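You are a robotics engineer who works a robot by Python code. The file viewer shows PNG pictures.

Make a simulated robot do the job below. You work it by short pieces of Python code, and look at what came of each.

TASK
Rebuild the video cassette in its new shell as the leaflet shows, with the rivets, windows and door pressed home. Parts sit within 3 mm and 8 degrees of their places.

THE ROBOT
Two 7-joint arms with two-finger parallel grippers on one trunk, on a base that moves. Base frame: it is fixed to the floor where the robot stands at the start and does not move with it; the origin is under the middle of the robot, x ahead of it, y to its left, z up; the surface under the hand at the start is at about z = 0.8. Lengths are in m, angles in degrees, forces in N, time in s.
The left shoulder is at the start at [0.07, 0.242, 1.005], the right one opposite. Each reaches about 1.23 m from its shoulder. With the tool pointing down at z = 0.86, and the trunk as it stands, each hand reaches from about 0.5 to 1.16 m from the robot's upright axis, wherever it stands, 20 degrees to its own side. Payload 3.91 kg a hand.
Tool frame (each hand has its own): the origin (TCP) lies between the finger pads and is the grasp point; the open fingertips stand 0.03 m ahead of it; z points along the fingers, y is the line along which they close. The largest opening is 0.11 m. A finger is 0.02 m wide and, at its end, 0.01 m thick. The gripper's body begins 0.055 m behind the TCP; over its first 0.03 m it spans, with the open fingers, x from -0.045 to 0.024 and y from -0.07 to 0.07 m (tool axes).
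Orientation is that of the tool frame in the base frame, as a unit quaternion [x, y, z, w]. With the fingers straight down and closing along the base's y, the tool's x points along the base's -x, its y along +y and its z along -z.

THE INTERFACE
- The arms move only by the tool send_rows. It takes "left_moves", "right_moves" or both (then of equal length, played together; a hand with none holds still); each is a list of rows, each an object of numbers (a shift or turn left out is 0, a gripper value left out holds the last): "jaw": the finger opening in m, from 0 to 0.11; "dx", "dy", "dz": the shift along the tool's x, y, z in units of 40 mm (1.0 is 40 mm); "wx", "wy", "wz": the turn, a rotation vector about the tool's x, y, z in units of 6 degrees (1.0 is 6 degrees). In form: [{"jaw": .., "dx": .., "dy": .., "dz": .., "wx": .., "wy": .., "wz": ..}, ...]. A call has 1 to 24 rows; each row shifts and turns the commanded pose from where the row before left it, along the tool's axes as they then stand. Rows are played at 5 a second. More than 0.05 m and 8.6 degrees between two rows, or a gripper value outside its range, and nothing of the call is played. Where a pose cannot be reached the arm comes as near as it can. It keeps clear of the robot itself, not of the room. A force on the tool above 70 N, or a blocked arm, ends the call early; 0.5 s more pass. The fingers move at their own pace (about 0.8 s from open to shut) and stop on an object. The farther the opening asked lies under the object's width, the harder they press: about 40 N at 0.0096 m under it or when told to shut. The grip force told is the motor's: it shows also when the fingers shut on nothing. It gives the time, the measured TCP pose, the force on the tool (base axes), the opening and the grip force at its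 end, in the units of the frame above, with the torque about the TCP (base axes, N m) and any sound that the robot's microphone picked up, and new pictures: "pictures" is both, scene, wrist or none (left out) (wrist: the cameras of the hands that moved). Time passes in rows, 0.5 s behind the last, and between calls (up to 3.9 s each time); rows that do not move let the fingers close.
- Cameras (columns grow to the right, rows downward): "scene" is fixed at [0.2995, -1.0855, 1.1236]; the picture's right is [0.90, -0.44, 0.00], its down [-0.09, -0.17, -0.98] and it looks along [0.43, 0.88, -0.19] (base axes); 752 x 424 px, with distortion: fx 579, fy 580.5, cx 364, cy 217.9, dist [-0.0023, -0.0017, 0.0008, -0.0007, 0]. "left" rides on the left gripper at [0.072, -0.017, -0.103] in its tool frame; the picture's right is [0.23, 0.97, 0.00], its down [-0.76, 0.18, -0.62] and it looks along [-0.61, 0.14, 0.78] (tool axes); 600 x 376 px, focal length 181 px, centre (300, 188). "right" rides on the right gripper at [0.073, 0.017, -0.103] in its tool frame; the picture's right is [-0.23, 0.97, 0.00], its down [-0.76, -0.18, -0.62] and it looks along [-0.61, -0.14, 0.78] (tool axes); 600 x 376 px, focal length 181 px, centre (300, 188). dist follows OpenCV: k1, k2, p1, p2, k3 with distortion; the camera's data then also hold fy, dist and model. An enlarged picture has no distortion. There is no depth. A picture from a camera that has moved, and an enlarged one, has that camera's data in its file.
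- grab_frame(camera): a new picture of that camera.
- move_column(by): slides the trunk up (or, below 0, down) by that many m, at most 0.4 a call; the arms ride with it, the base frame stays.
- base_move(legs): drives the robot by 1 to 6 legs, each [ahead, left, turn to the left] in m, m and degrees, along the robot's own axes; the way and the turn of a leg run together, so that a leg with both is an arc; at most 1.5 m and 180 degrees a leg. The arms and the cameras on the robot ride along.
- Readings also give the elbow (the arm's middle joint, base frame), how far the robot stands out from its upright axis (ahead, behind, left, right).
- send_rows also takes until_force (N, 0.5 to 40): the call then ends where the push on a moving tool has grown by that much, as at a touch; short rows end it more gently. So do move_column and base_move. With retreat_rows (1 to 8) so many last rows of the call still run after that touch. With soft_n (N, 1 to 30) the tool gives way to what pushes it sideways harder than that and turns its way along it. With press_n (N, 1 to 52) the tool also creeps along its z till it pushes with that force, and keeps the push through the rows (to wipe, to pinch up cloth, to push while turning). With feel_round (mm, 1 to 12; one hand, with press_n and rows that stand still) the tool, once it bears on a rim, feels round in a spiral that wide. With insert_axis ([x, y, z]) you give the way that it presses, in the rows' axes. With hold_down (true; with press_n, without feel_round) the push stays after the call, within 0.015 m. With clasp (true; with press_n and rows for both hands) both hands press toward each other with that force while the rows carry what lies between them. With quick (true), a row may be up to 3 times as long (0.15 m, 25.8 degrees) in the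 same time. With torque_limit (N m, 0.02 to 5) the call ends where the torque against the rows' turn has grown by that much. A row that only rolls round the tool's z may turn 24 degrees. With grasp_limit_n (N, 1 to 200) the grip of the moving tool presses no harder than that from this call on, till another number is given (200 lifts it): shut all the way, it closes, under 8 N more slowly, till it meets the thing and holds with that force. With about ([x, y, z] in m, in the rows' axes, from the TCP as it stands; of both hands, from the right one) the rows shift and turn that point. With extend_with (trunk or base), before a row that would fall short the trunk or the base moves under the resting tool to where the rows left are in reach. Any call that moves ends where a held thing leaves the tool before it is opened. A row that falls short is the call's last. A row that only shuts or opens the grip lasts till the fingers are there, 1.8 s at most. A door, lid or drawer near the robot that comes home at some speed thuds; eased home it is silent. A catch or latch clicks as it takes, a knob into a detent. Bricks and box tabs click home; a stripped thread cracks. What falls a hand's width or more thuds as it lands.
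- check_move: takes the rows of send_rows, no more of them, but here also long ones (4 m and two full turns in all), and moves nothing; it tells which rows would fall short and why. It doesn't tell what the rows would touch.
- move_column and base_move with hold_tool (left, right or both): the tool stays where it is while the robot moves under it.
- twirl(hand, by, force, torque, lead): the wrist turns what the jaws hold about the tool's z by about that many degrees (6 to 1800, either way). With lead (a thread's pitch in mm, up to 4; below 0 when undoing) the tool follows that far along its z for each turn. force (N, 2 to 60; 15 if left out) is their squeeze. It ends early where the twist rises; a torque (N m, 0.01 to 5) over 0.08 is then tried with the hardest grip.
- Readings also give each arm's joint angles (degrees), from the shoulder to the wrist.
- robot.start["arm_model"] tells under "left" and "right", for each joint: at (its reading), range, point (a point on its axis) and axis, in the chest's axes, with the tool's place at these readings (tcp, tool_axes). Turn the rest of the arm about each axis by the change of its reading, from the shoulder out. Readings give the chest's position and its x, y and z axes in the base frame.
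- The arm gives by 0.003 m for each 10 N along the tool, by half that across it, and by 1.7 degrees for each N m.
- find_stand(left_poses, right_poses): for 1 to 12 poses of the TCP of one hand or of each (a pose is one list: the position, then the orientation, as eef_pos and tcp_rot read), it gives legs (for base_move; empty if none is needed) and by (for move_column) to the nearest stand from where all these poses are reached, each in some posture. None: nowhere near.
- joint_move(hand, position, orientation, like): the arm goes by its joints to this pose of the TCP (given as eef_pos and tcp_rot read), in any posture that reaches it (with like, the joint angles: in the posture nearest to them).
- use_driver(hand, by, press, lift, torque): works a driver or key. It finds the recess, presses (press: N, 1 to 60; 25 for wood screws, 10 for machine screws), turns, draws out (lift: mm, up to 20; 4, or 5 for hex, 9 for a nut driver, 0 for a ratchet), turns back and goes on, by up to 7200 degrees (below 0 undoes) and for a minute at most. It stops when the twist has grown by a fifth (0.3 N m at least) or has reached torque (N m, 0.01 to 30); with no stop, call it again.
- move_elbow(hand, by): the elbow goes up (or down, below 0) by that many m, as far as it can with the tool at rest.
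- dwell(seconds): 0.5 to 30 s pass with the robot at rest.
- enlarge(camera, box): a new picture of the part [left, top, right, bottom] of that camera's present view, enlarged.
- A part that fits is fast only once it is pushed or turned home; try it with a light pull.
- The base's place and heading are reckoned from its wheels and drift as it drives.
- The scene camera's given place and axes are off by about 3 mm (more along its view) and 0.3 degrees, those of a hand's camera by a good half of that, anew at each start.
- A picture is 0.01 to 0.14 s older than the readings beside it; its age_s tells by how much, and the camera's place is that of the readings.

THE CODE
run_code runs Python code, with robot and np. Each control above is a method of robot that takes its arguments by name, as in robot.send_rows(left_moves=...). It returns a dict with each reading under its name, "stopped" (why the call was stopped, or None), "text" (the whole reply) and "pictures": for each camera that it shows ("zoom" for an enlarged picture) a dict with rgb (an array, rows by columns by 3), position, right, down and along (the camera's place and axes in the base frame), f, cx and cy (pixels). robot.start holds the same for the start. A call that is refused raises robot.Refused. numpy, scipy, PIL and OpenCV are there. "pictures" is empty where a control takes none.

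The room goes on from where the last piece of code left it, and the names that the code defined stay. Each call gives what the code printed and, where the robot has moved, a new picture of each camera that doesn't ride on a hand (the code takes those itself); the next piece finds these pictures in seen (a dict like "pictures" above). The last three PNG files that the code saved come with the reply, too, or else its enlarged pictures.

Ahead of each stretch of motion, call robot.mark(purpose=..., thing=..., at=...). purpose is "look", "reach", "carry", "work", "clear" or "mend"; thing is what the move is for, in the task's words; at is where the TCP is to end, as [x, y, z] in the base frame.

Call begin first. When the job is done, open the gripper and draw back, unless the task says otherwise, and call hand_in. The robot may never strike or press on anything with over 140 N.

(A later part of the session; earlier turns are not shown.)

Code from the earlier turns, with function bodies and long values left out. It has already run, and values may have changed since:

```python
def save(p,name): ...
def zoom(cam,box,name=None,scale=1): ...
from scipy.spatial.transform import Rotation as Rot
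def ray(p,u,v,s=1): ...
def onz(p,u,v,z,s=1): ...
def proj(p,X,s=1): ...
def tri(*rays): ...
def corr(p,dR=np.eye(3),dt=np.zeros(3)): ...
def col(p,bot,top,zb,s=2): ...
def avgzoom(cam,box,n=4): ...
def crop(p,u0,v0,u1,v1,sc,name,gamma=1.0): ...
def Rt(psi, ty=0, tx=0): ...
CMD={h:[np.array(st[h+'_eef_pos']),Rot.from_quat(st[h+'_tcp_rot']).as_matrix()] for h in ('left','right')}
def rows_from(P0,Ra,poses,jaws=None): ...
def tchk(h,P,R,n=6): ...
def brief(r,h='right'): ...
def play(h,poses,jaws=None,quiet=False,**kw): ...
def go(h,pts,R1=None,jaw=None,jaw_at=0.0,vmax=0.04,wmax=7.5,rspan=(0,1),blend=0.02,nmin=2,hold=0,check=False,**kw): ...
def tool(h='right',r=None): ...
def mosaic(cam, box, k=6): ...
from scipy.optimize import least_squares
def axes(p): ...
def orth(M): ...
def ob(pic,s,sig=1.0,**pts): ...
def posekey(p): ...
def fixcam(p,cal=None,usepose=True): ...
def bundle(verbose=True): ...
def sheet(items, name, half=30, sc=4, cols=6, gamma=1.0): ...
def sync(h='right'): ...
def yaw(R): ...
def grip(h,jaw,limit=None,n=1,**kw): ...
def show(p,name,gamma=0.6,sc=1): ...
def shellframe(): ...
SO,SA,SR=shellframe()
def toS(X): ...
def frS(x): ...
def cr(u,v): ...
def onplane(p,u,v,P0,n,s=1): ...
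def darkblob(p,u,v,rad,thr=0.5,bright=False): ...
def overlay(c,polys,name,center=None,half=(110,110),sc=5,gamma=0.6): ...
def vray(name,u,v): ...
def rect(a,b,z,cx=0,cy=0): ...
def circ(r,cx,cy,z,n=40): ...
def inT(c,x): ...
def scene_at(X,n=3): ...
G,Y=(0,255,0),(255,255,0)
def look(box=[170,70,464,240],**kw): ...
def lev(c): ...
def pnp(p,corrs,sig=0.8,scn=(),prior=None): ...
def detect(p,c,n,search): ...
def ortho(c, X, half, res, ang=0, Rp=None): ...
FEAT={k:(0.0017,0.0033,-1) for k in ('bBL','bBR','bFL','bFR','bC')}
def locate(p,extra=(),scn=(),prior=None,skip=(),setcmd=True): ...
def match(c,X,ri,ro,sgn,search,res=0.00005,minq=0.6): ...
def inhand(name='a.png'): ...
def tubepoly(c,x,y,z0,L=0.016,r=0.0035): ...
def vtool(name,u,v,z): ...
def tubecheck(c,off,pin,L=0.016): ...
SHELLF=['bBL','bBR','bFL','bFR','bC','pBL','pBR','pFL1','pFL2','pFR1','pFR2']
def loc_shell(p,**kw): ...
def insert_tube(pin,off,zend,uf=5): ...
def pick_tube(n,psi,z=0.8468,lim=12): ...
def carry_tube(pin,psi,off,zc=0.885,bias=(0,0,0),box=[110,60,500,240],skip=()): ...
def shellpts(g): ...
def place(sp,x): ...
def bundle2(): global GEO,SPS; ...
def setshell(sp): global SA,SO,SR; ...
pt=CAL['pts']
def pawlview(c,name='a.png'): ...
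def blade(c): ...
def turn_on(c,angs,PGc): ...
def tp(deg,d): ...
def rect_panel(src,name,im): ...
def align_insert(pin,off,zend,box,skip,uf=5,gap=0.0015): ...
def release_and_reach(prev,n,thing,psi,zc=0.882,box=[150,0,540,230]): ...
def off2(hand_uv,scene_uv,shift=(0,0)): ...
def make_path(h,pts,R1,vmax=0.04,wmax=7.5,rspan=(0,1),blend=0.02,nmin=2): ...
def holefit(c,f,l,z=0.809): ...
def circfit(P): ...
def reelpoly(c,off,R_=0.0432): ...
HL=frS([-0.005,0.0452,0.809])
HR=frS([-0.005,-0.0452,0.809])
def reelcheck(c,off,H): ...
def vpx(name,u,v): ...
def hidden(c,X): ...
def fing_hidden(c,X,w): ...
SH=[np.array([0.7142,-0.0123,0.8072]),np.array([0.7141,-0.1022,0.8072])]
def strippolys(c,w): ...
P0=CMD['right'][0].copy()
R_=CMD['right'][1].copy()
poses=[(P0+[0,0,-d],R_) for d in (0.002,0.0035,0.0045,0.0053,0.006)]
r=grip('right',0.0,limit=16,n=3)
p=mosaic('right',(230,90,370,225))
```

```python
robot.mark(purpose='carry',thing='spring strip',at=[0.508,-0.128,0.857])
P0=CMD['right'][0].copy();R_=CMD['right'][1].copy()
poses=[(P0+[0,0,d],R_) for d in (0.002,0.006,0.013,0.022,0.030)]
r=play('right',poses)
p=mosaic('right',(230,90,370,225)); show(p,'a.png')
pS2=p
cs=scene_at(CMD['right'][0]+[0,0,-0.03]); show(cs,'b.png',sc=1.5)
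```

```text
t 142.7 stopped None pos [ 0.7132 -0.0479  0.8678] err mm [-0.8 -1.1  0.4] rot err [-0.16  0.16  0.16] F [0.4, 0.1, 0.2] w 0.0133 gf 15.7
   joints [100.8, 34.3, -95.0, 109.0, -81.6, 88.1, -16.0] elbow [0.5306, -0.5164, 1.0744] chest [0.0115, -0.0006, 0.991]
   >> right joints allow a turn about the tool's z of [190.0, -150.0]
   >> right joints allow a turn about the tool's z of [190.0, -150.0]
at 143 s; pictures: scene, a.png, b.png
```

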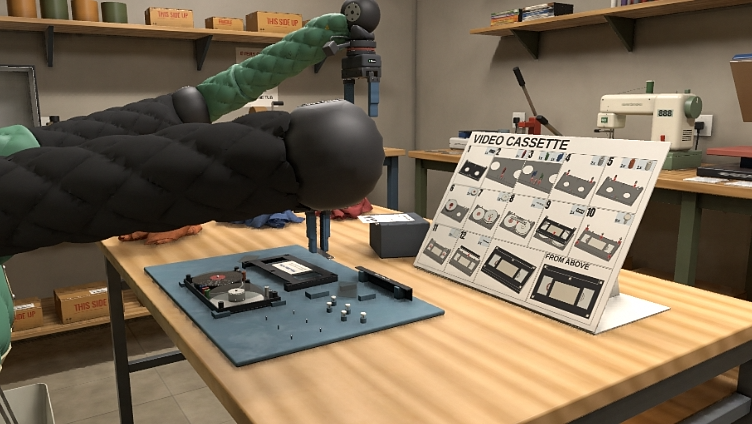

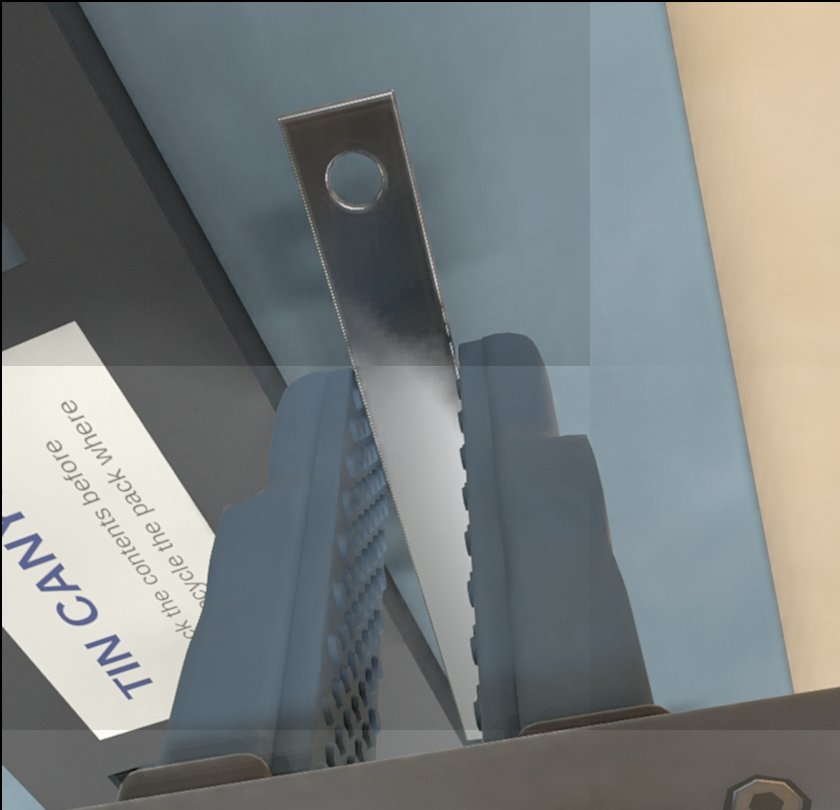

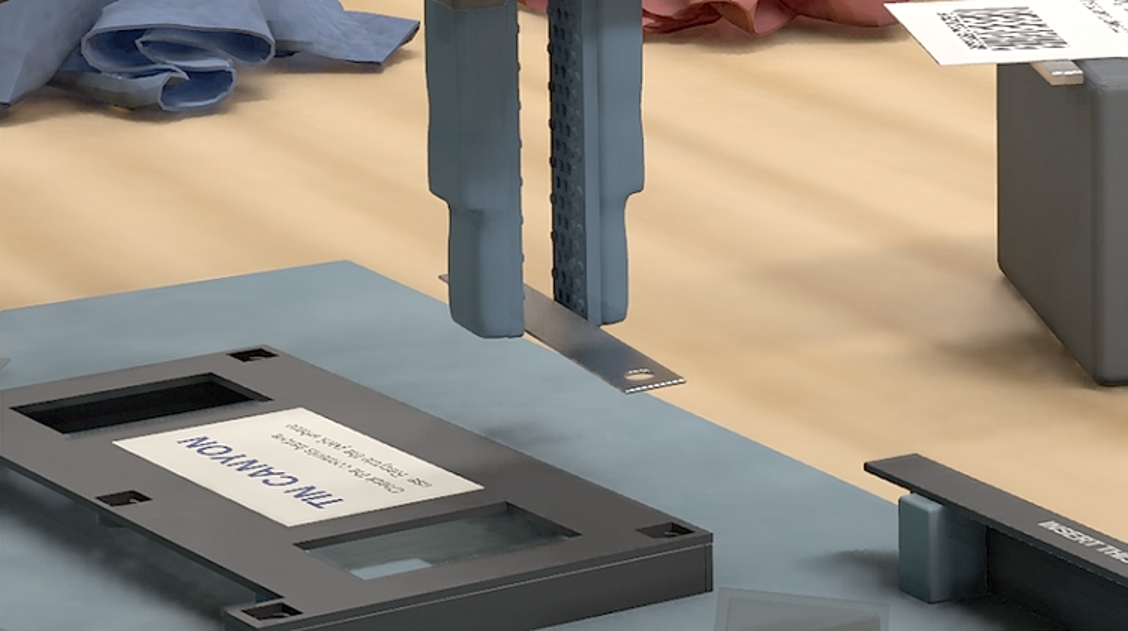

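```python
c=fixcam(pS2)
print(c['P'],yaw(c['R']))
overlay(cs,[],'b.png',center=proj(cs,c['P']+[0,-0.01,-0.03]),half=(100,60),sc=6)
w=0.0133
polys=[(inT(c,[[sx*0.0096,sy*(w/2+0.0005),0.0295]]),G) for sx in(-1,1) for sy in(-1,1)]
overlay(cs,polys,'b.png',center=proj(cs,c['P']+[0,-0.01,-0.03]),half=(100,60),sc=6)
overlay(c,[],'a.png',center=(340,150),half=(100,90),sc=5)
overlay(c,[],'c.png',center=(470,720),half=(60,50),sc=6)
```

```text
[ 0.7145 -0.047   0.8679] -89.78264404971448
at 143 s; pictures: b.png, a.png, c.png
```

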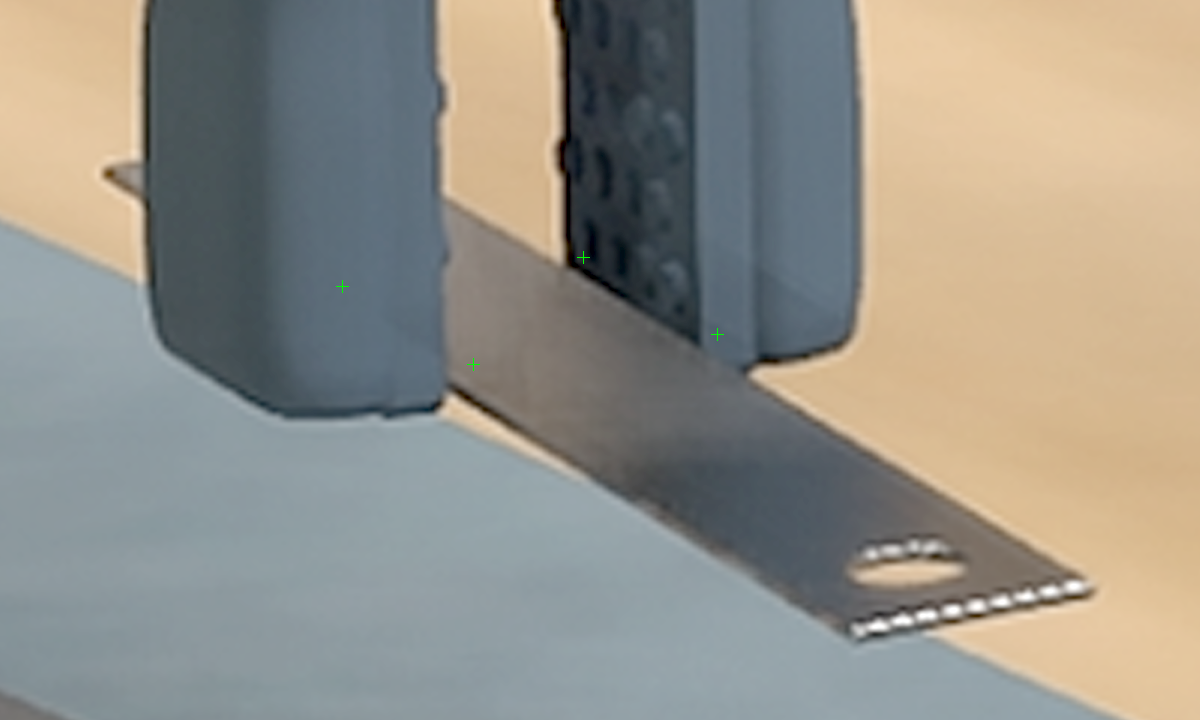

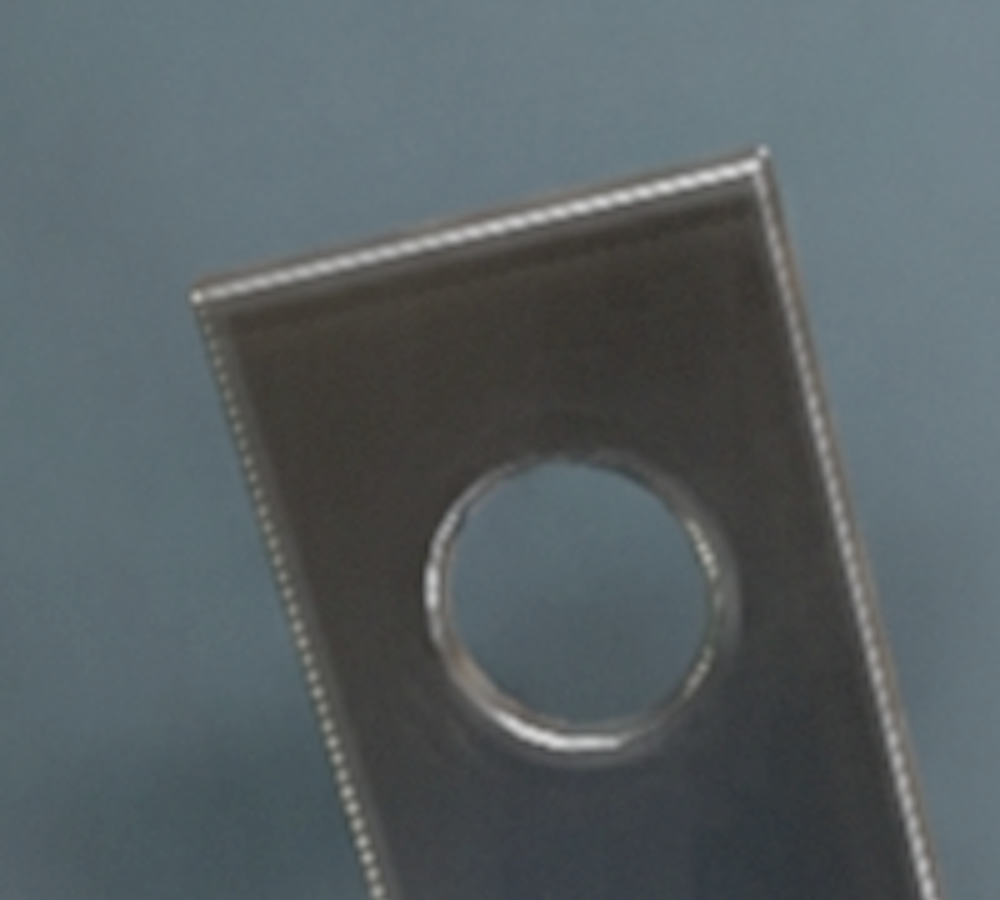

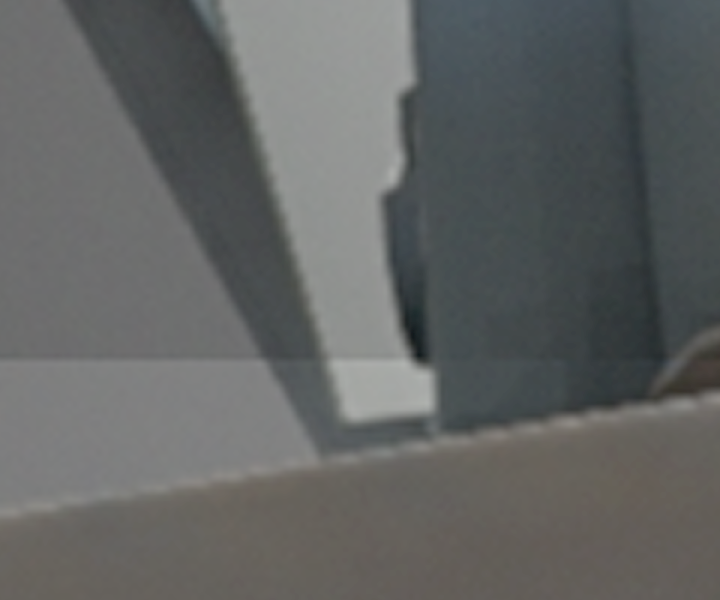

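```python
def strip_pts(e,L,W):
    Rs=Rot.from_rotvec(e[3:6]).as_matrix()
    loc=dict(nm=(L/2,-W/2,0),np_=(L/2,W/2,0),fm=(-L/2,-W/2,0),fp=(-L/2,W/2,0),hn=(0.0452,0,0),hf=(-0.0452,0,0))
    return {k:e[:3]+Rs@np.array(v) for k,v in loc.items()}
obsH={'nm':vpx('a.png',195,293),'np_':vpx('a.png',768,153),'hn':vpx('a.png',582,598),'fm':vpx('c.png',340,420)}
obsS={'nm':vpx('b.png',105,172),'fm':vpx('b.png',853,633),'fp':vpx('b.png',1095,587),'hf':vpx('b.png',907,563)}
def res(x):
    s=strip_pts(x[:6],x[6],x[7]);r=[]
    for k,uv in obsH.items(): r.append((proj(c,inT(c,s[k]))-uv)/0.7)
    for k,uv in obsS.items(): r.append((proj(cs,inT(c,s[k])+x[8:11])-uv)/0.6)
    r.append((proj(cs,inT(c,(-0.0096,-(w/2+0.0005),0.0295))+x[8:11])-vpx('b.png',445,400))/1.5)
    r.append(x[8:11]/0.0015);r.append([(x[7]-0.014)/0.0003,(x[6]-0.107)/0.001,(x[2]-0.0295)/0.001])
    return np.concatenate(r)
s=least_squares(res,np.r_[-0.01,0,0.03,0,0,0,0.107,0.014,0,0,0],x_scale=0.001)
x=s.x;print((x[:3]*1000).round(2),np.degrees(x[3:6]).round(2),(x[6:]*1000).round(2),res(x).round(1))
print(np.sqrt(np.diag(np.linalg.inv(s.jac.T@s.jac))).round(4))
SP=strip_pts(x[:6],x[6],x[7]);print({k:(v*1000).round(2) for k,v in SP.items()})
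overlay(c,[(inT(c,[SP[k] for k in('nm','np_','fp','fm','nm')]),G)],'a.png',center=(400,420),half=(300,400),sc=1.3)
```

```text
[-11.36  -0.06  28.93] [-3.17  0.4  -0.03] [107.76  13.78  -1.39   0.49  -1.25] [ 0.1 -0.6  0.5  0.7 -0.7 -0.4  0.1  0.4 -0.4 -0.3 -0.2 -0.5  0.1 -0.4  0.4  1.5  0.2 -1.3 -0.9  0.3 -0.8 -0.7  0.8 -0.6]
[0.0001 0.0001 0.0003 0.0152 0.0022 0.0012 0.0002 0.0001 0.0005 0.0013 0.0005]
{'nm': array([42.52, -6.98, 28.94]), 'np_': array([42.52,  6.78, 28.18]), 'fm': array([-65.24,  -6.9 ,  29.69]), 'fp': array([-65.24,   6.86,  28.93]), 'hn': array([33.84, -0.09, 28.62]), 'hf': array([-56.56,  -0.03,  29.25])}
at 143 s; pictures: a.png
```

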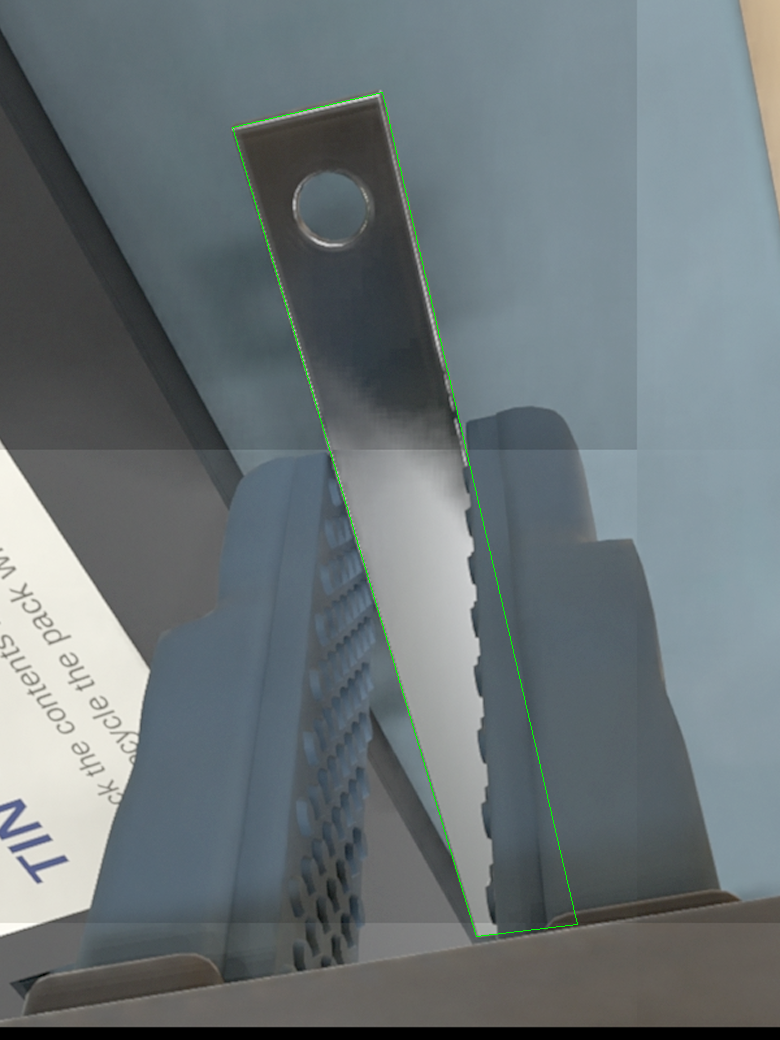

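```python
Rst=Rt(SA-90)
sc_t=x[:3].copy()
mid=(HL+HR)/2
Pst=np.array([mid[0],mid[1],0])-Rst@np.array([sc_t[0],sc_t[1],0]);Pst[2]=0.8567
print(Pst,toS(Pst))
CMD['right'][0]=np.array([0.7135,-0.0468,0.8672])
robot.mark(purpose='carry',thing='spring strip',at=Pst.round(4).tolist())
r=go('right',[np.array([0.66,-0.066,0.880]),np.array([0.54,-0.115,0.880]),Pst+[0,0,0.010]],Rst,vmax=0.03,blend=0.04,hold=1)
p=mosaic('right',(160,40,440,230));pS3=p
c=loc_shell(p)
show(p,'a.png',sc=0.8)
```

```text
[ 0.5079 -0.1269  0.8567] [-0.0049  0.0114  0.8567]
t 146.5 stopped None pos [ 0.5085 -0.1289  0.8678] err mm [ 0.6 -2.   1.1] rot err [ 0.25 -0.07  0.17] F [-0.8, -0.3, 0.5] w 0.0133 gf 15.6
   joints [102.9, 49.0, -93.8, 137.6, -80.7, 87.6, -8.3] elbow [0.4415, -0.6246, 1.0739] chest [0.0093, -0.0018, 0.9919]
   >> right joints allow a turn about the tool's z of [180.0, -160.0]
   >> right joints allow a turn about the tool's z of [180.0, -160.0]
['bBL', 'bC'] pnp n 2 dP [0.46 0.83 0.42] sd [0.17 0.16 0.2 ] dR [ 0.06 -0.    0.08] res [-0.1  0.   0.3 -0.1]
true TCP in shell [ -4.62  10.96 866.27] vs cmd [ 0.32 -0.4  -0.43] yaw -83.59 zaxis [ 0.0019  0.0084 -1.    ]
at 146 s; pictures: scene, a.png
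```

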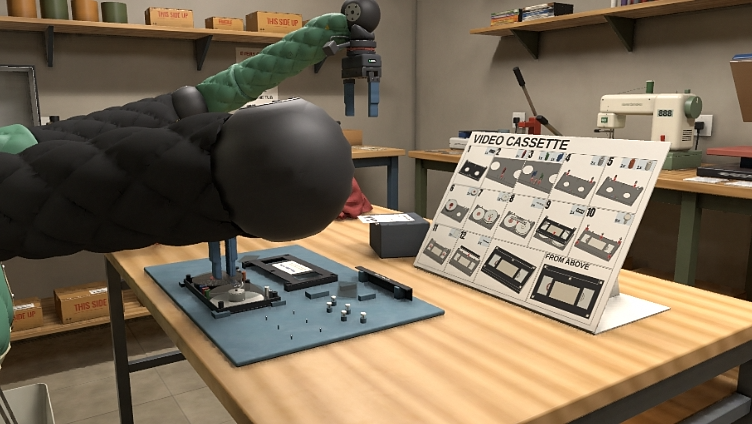

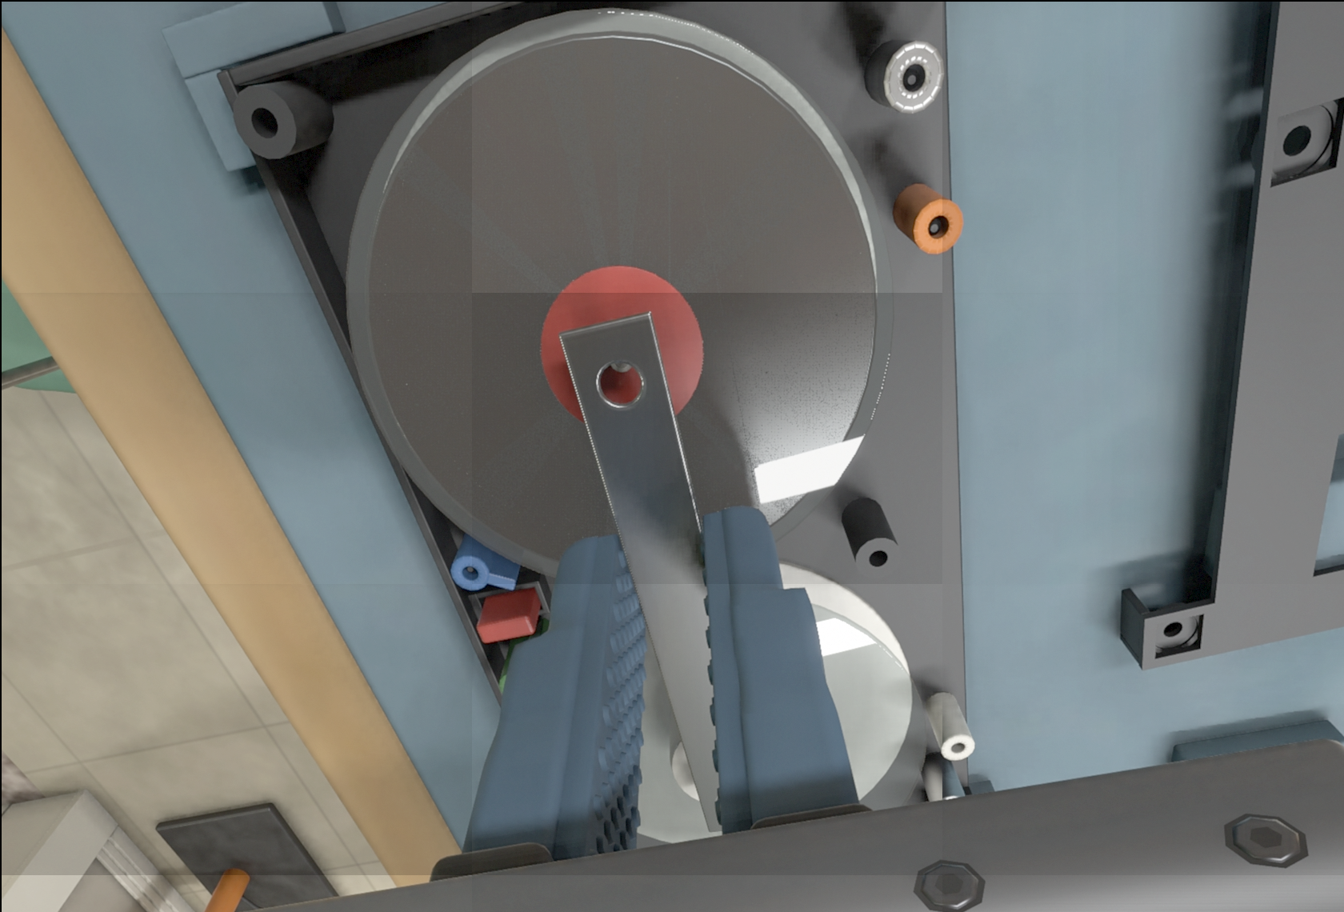

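```python
hn=inT(c,SP['hn']);hf=inT(c,SP['hf'])
print('holes in shell',(toS(hn)*1000).round(2),(toS(hf)*1000).round(2))
overlay(c,[(circ(0.012,HL[0],HL[1],0.8253),G),(circ(0.002,HL[0],HL[1],0.8285),Y),(circ(0.00325,*hn),G)],'a.png',center=proj(c,hn),half=(130,140),sc=3.5)
cs=scene_at(np.array([0.512,-0.15,0.835]))
polys=[(inT(c,[[sx*0.0096,sy*(w/2+0.0005),0.0295]]),G) for sx in(-1,1) for sy in(-1,1)]
polys+=[(inT(c,[SP[k] for k in('nm','np_','fp','fm','nm')]),G),(circ(0.002,HR[0],HR[1],0.8285),Y),(circ(0.002,HL[0],HL[1],0.8285),Y),(circ(0.00325,*hf),G),(circ(0.012,HR[0],HR[1],0.8253),Y)]
overlay(cs,polys,'b.png',center=proj(cs,np.array([0.512,-0.15,0.835])),half=(130,80),sc=5)
overlay(cs,[],'c.png',center=proj(cs,np.array([0.512,-0.15,0.835])),half=(130,80),sc=5)
```

```text
holes in shell [ -4.68  45.03 837.93] [ -4.47 -45.36 836.56]
at 146 s; pictures: a.png, b.png, c.png
```

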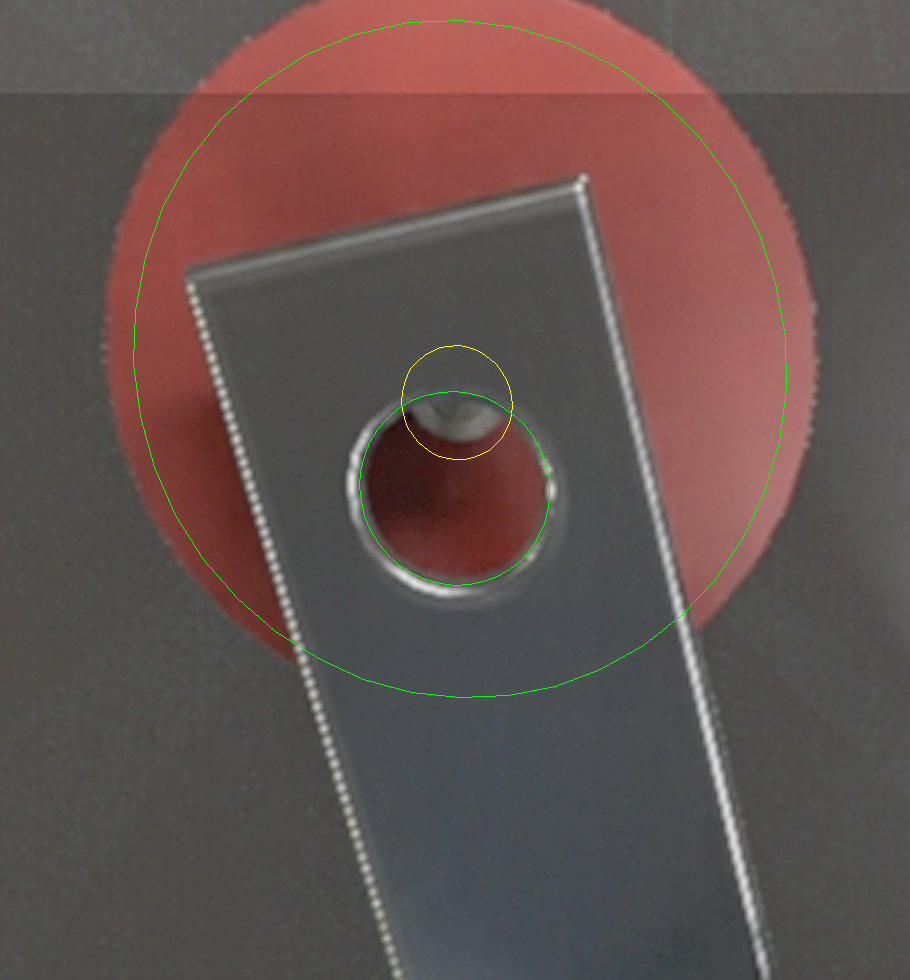

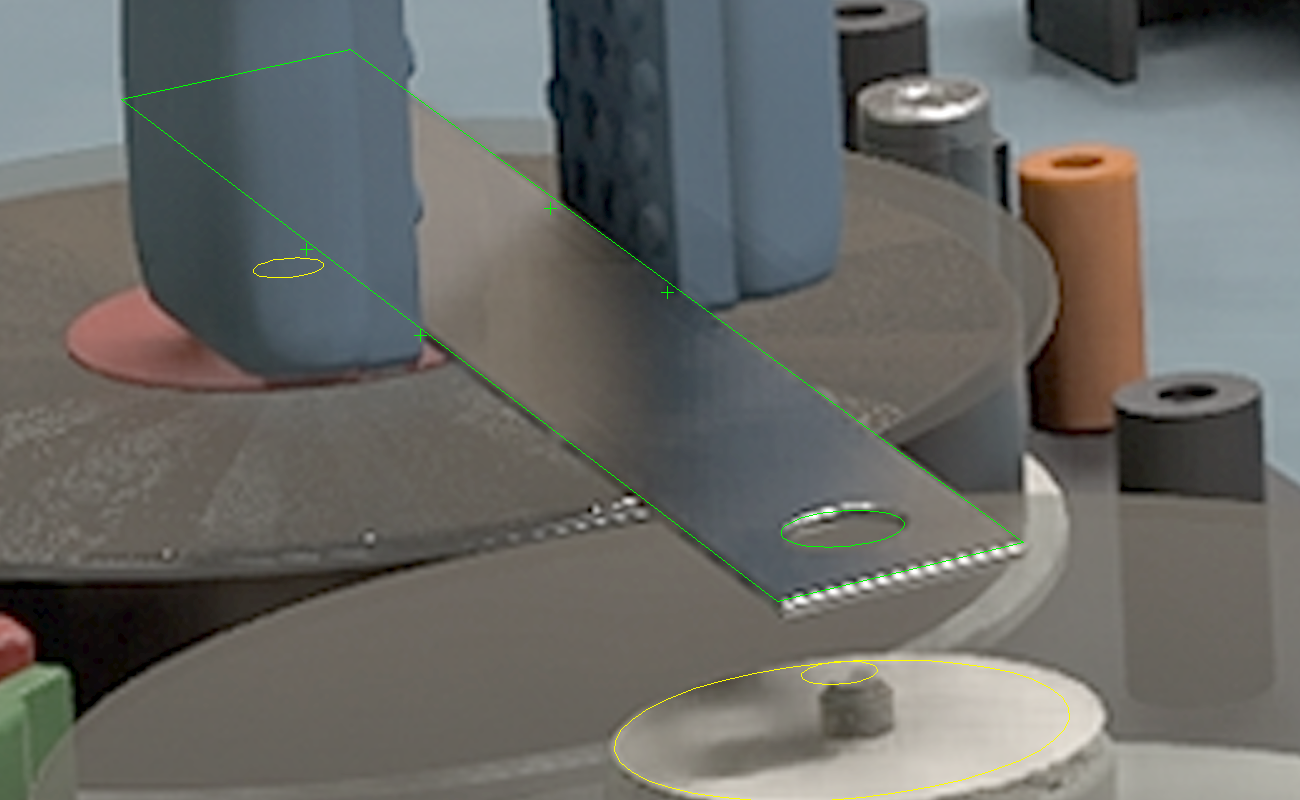

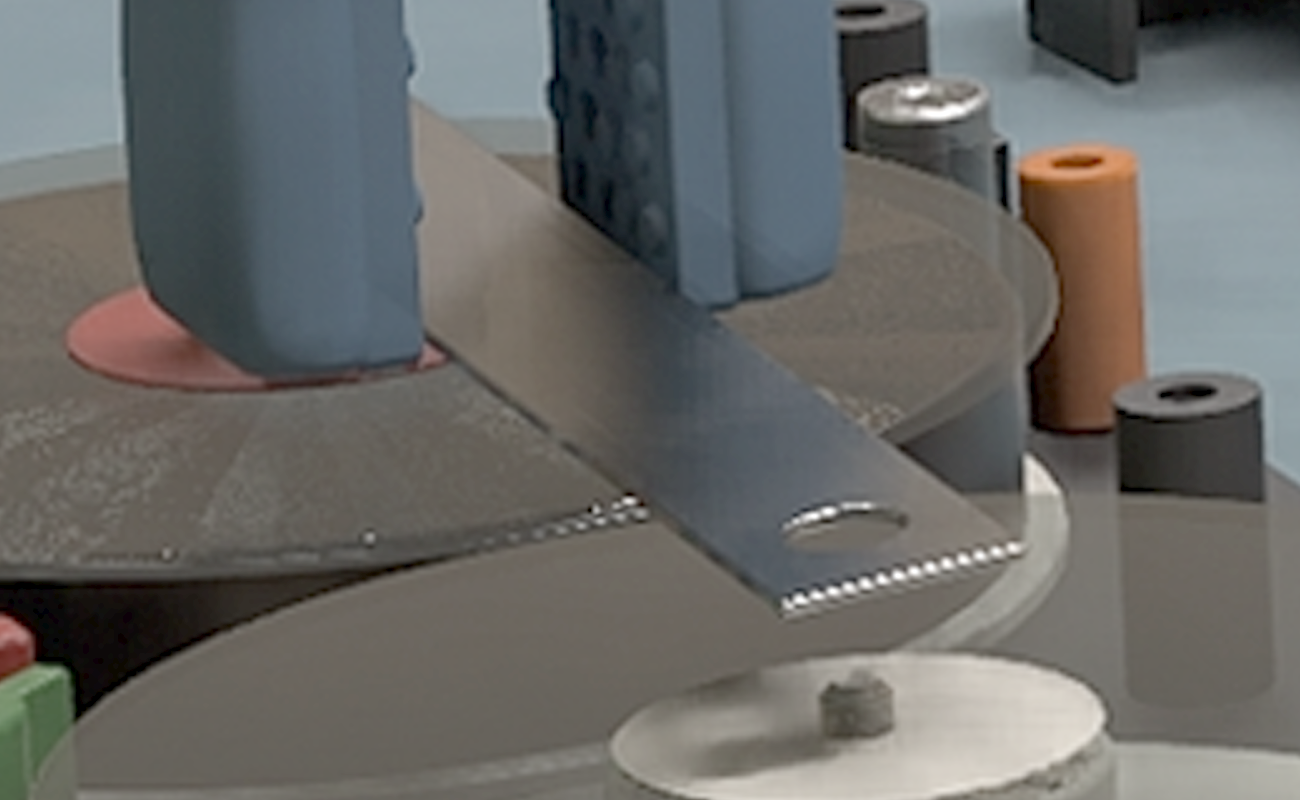

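```python
Rst=Rt(SA-90+0.55,ty=-0.3)
ctr=frS([-0.0046,0.0002,0])
Pst=ctr-Rst@sc_t;Pst[2]=0.8566
print((toS(Pst+Rst@SP['hn'])*1000).round(2),(toS(Pst+Rst@SP['hf'])*1000).round(2))
poses=[(Pst+[0,0,0.0065],Rst),(Pst+[0,0,0.004],Rst),(Pst+[0,0,0.0025],Rst),(Pst+[0,0,0.0012],Rst),(Pst,Rst),(Pst,Rst)]
r=play('right',poses,until_force=1.5)
p=mosaic('right',(160,40,440,230));pS4=p
c=loc_shell(p)
hn=inT(c,SP['hn']);hf=inT(c,SP['hf'])
print('holes in shell',(toS(hn)*1000).round(2),(toS(hf)*1000).round(2))
overlay(c,[],'a.png',center=proj(c,hn),half=(130,140),sc=3.5)
cs=scene_at(np.array([0.512,-0.15,0.835]))
overlay(cs,[],'c.png',center=proj(cs,np.array([0.512,-0.15,0.828])),half=(130,80),sc=5)
```

```text
[ -5.07  45.4  827.81] [ -4.13 -45.   827.65]
t 148.3 stopped stopped in row 6 (right hand): the force on the tool changed by as much as was asked; the commanded pose now lies on the row's line, as far along as the tool got pos [ 0.5084 -0.1265  0.8572] err mm [0. 0. 0.] rot err [-0.59 -0.1   0.03] F [-0.5, -0.3, -0.3] w 0.0133 gf 15.2
   joints [102.3, 48.2, -94.5, 137.6, -81.8, 88.0, -8.1] elbow [0.4504, -0.621, 1.0726] chest [0.0094, -0.0018, 0.9919]
   >> right joints allow a turn about the tool's z of [180.0, -160.0]
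   >> right joints allow a turn about the tool's z of [180.0, -160.0]
['bBL', 'bC'] pnp n 2 dP [-0.45  0.68  0.46] sd [0.15 0.13 0.18] dR [ 0.03  0.01 -0.06] res [-0.1 -0.1  0.   0.1]
true TCP in shell [ -4.69  13.14 856.63] vs cmd [-0.32  1.49 -0.57] yaw -83.03 zaxis [-0.0002 -0.0126 -0.9999]
holes in shell [ -5.21  46.61 827.59] [ -4.12 -43.78 828.09]
at 148 s; pictures: scene, a.png, c.png
```

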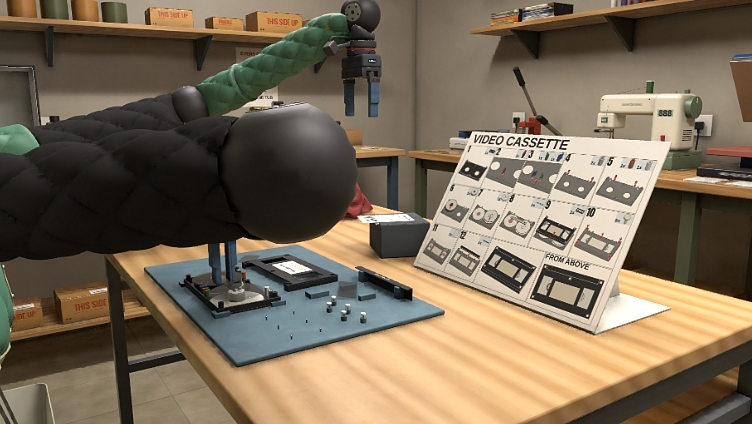

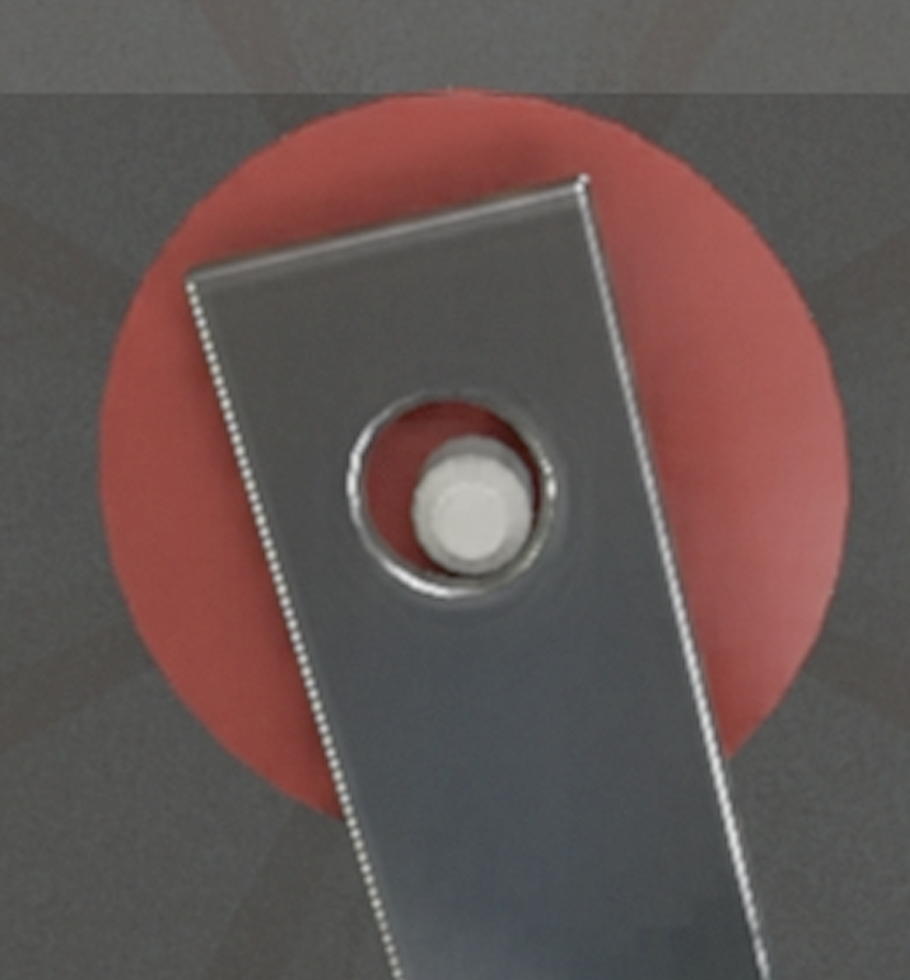

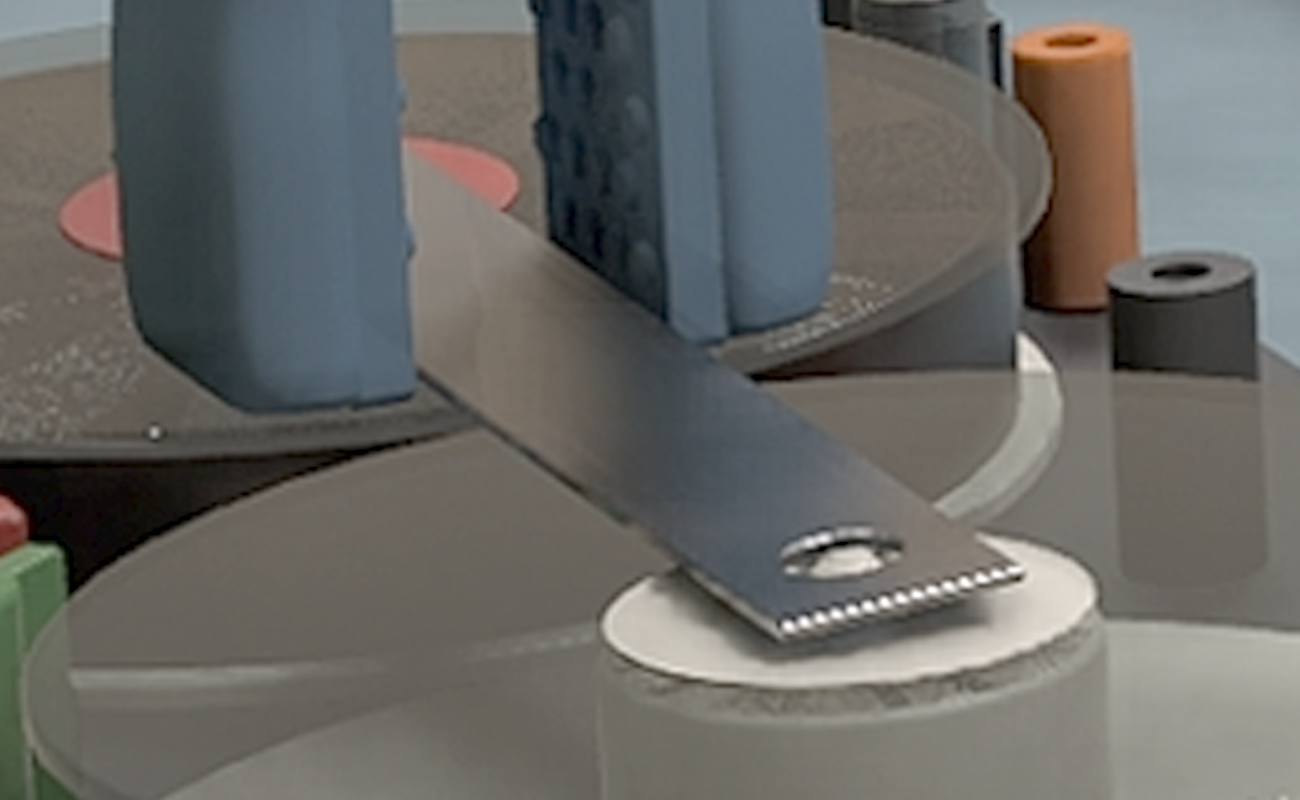

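```python
P0=CMD['right'][0].copy();R_=CMD['right'][1].copy()
d=SR@np.array([0.0003,-0.0009,0])
poses=[(P0+d+[0,0,-0.0003],R_),(P0+d+[0,0,-0.0009],R_),(P0+d+[0,0,-0.0013],R_),(P0+d+[0,0,-0.0013],R_),(P0+d+[0,0,-0.0013],R_)]
r=play('right',poses,until_force=2.5)
p=mosaic('right',(160,40,440,230));pS4=p
c=loc_shell(p)
hn=inT(c,SP['hn']);hf=inT(c,SP['hf'])
print('holes in shell',(toS(hn)*1000).round(2),(toS(hf)*1000).round(2))
overlay(c,[],'a.png',center=proj(c,hn),half=(130,140),sc=3.5)
cs=scene_at(np.array([0.512,-0.15,0.835]))
overlay(cs,[],'c.png',center=proj(cs,np.array([0.512,-0.15,0.828])),half=(130,80),sc=5)
```

```text
t 149.4 stopped None pos [ 0.5082 -0.1275  0.8574] err mm [-0.1 -1.6  2.1] rot err [-0.09 -0.06 -0.07] F [0.5, 0.4, 0.2] w 0.0133 gf 15.2
   joints [102.2, 48.4, -94.6, 137.6, -81.8, 88.0, -8.2] elbow [0.4482, -0.6198, 1.0701] chest [0.0093, -0.0018, 0.9919]
   >> right joints allow a turn about the tool's z of [180.0, -160.0]
   >> right_mean force [-0.08, 0.4, 0.36]
   >> right joints allow a turn about the tool's z of [180.0, -160.0]
['bBL', 'bC'] pnp n 2 dP [-0.95  1.12  0.16] sd [0.15 0.13 0.18] dR [ 0.04  0.04 -0.01] res [-0.1 -0.1 -0.   0. ]
true TCP in shell [ -4.82  12.13 856.28] vs cmd [-0.43 -0.11  0.95] yaw -83.03 zaxis [ 0.0015 -0.0118 -0.9999]
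holes in shell [ -5.29  45.62 827.26] [ -4.2  -44.77 827.71]
at 149 s; pictures: scene, a.png, c.png
```

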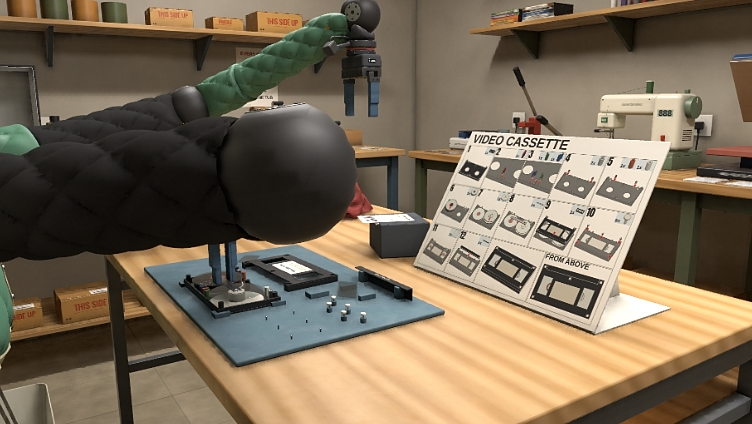

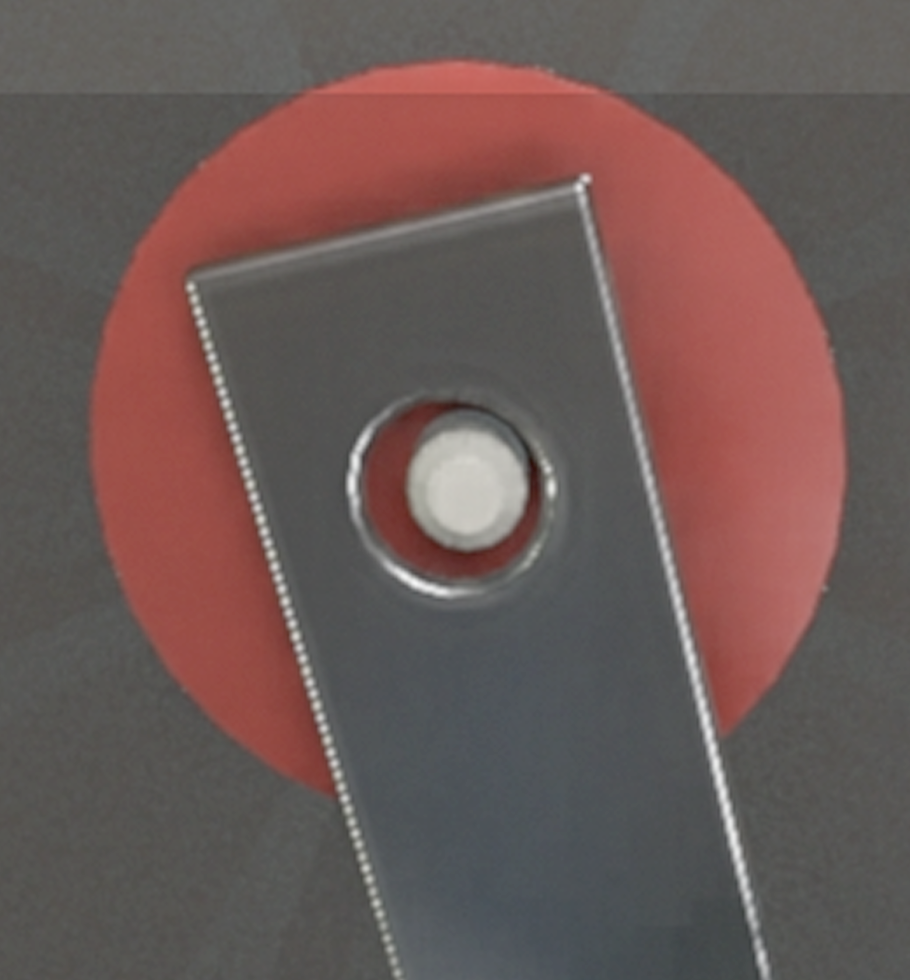

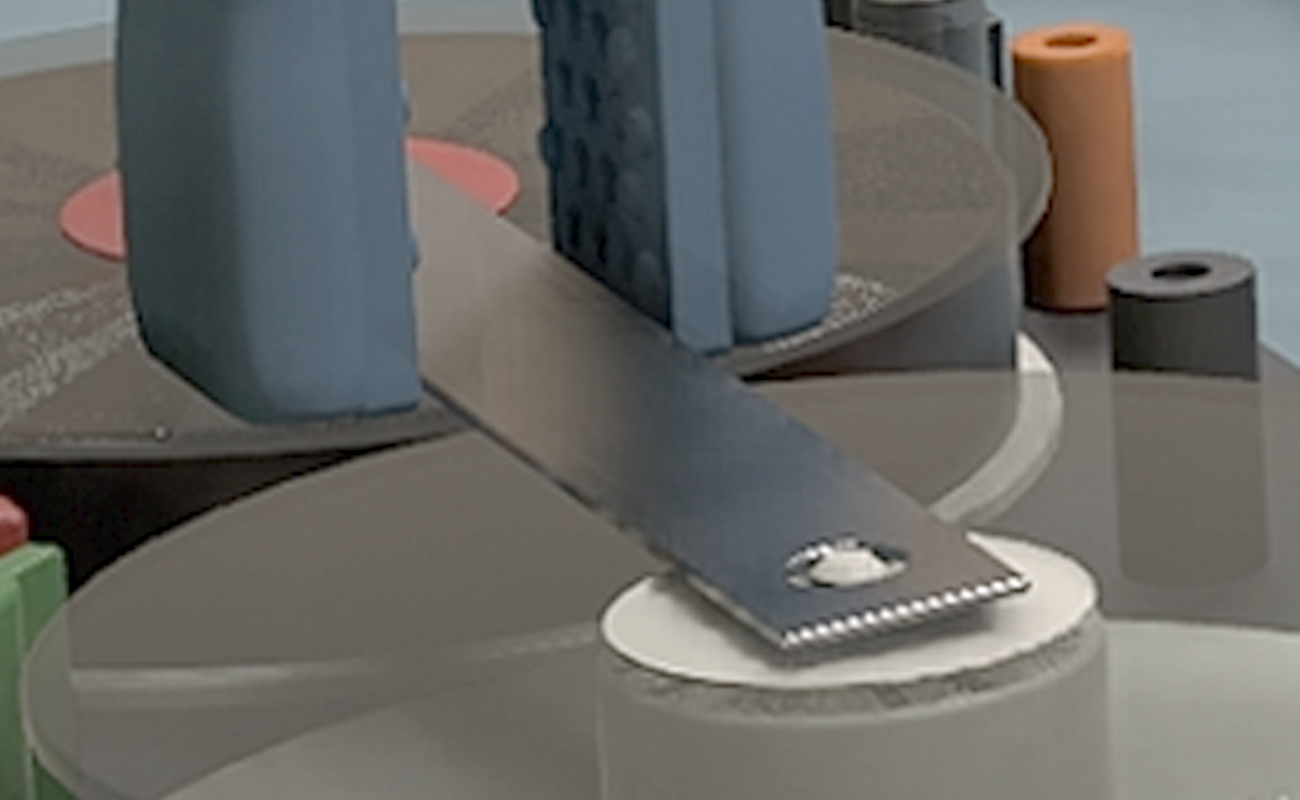

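```python
P0=CMD['right'][0].copy();R_=CMD['right'][1].copy()
robot.mark(purpose='clear',thing='spring strip',at=(P0+[0.012,0.004,0.04]).round(4).tolist())
poses=[(P0,R_),(P0,R_),(P0,R_),(P0+[0,0,0.003],R_),(P0+[0,0,0.012],R_),(P0+[0.004,0.001,0.026],R_),(P0+[0.012,0.004,0.04],R_)]
r=play('right',poses,[0.0175,0.02,0.022,0.022,0.03,0.05,0.07],grasp_limit_n=200)
p=mosaic('right',(140,20,560,240));pS5=p
c=loc_shell(p)
show(p,'a.png',sc=0.6)
cs=scene_at(np.array([0.512,-0.14,0.828]));show(cs,'b.png',sc=1.5)
```

```text
t 151.6 stopped None pos [ 0.5203 -0.1234  0.896 ] err mm [ 0.4 -1.3 -0.3] rot err [-0.27 -0.3  -0.07] F [0.0, 0.2, -0.1] w 0.0704 gf 0.1
   joints [104.4, 47.6, -91.7, 135.3, -77.8, 90.2, -9.4] elbow [0.4501, -0.614, 1.0911] chest [0.0094, -0.0015, 0.9919]
   >> right joints allow a turn about the tool's z of [180.0, -160.0]
   >> right joints allow a turn about the tool's z of [180.0, -160.0]
['bBL', 'bBR', 'bFL', 'bFR', 'bC'] pnp n 5 dP [-2.26  0.61  0.6 ] sd [0.19 0.13 0.16] dR [0.03 0.06 0.03] res [-0.1  0.   0.  -0.1 -0.1 -0.2 -0.   0.2 -0.1  0.1]
true TCP in shell [  8.12  15.43 896.25] vs cmd [ 0.57  0.65 -0.03] yaw -83.07 zaxis [ 0.0051 -0.0101 -0.9999]
at 152 s; pictures: scene, a.png, b.png
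```

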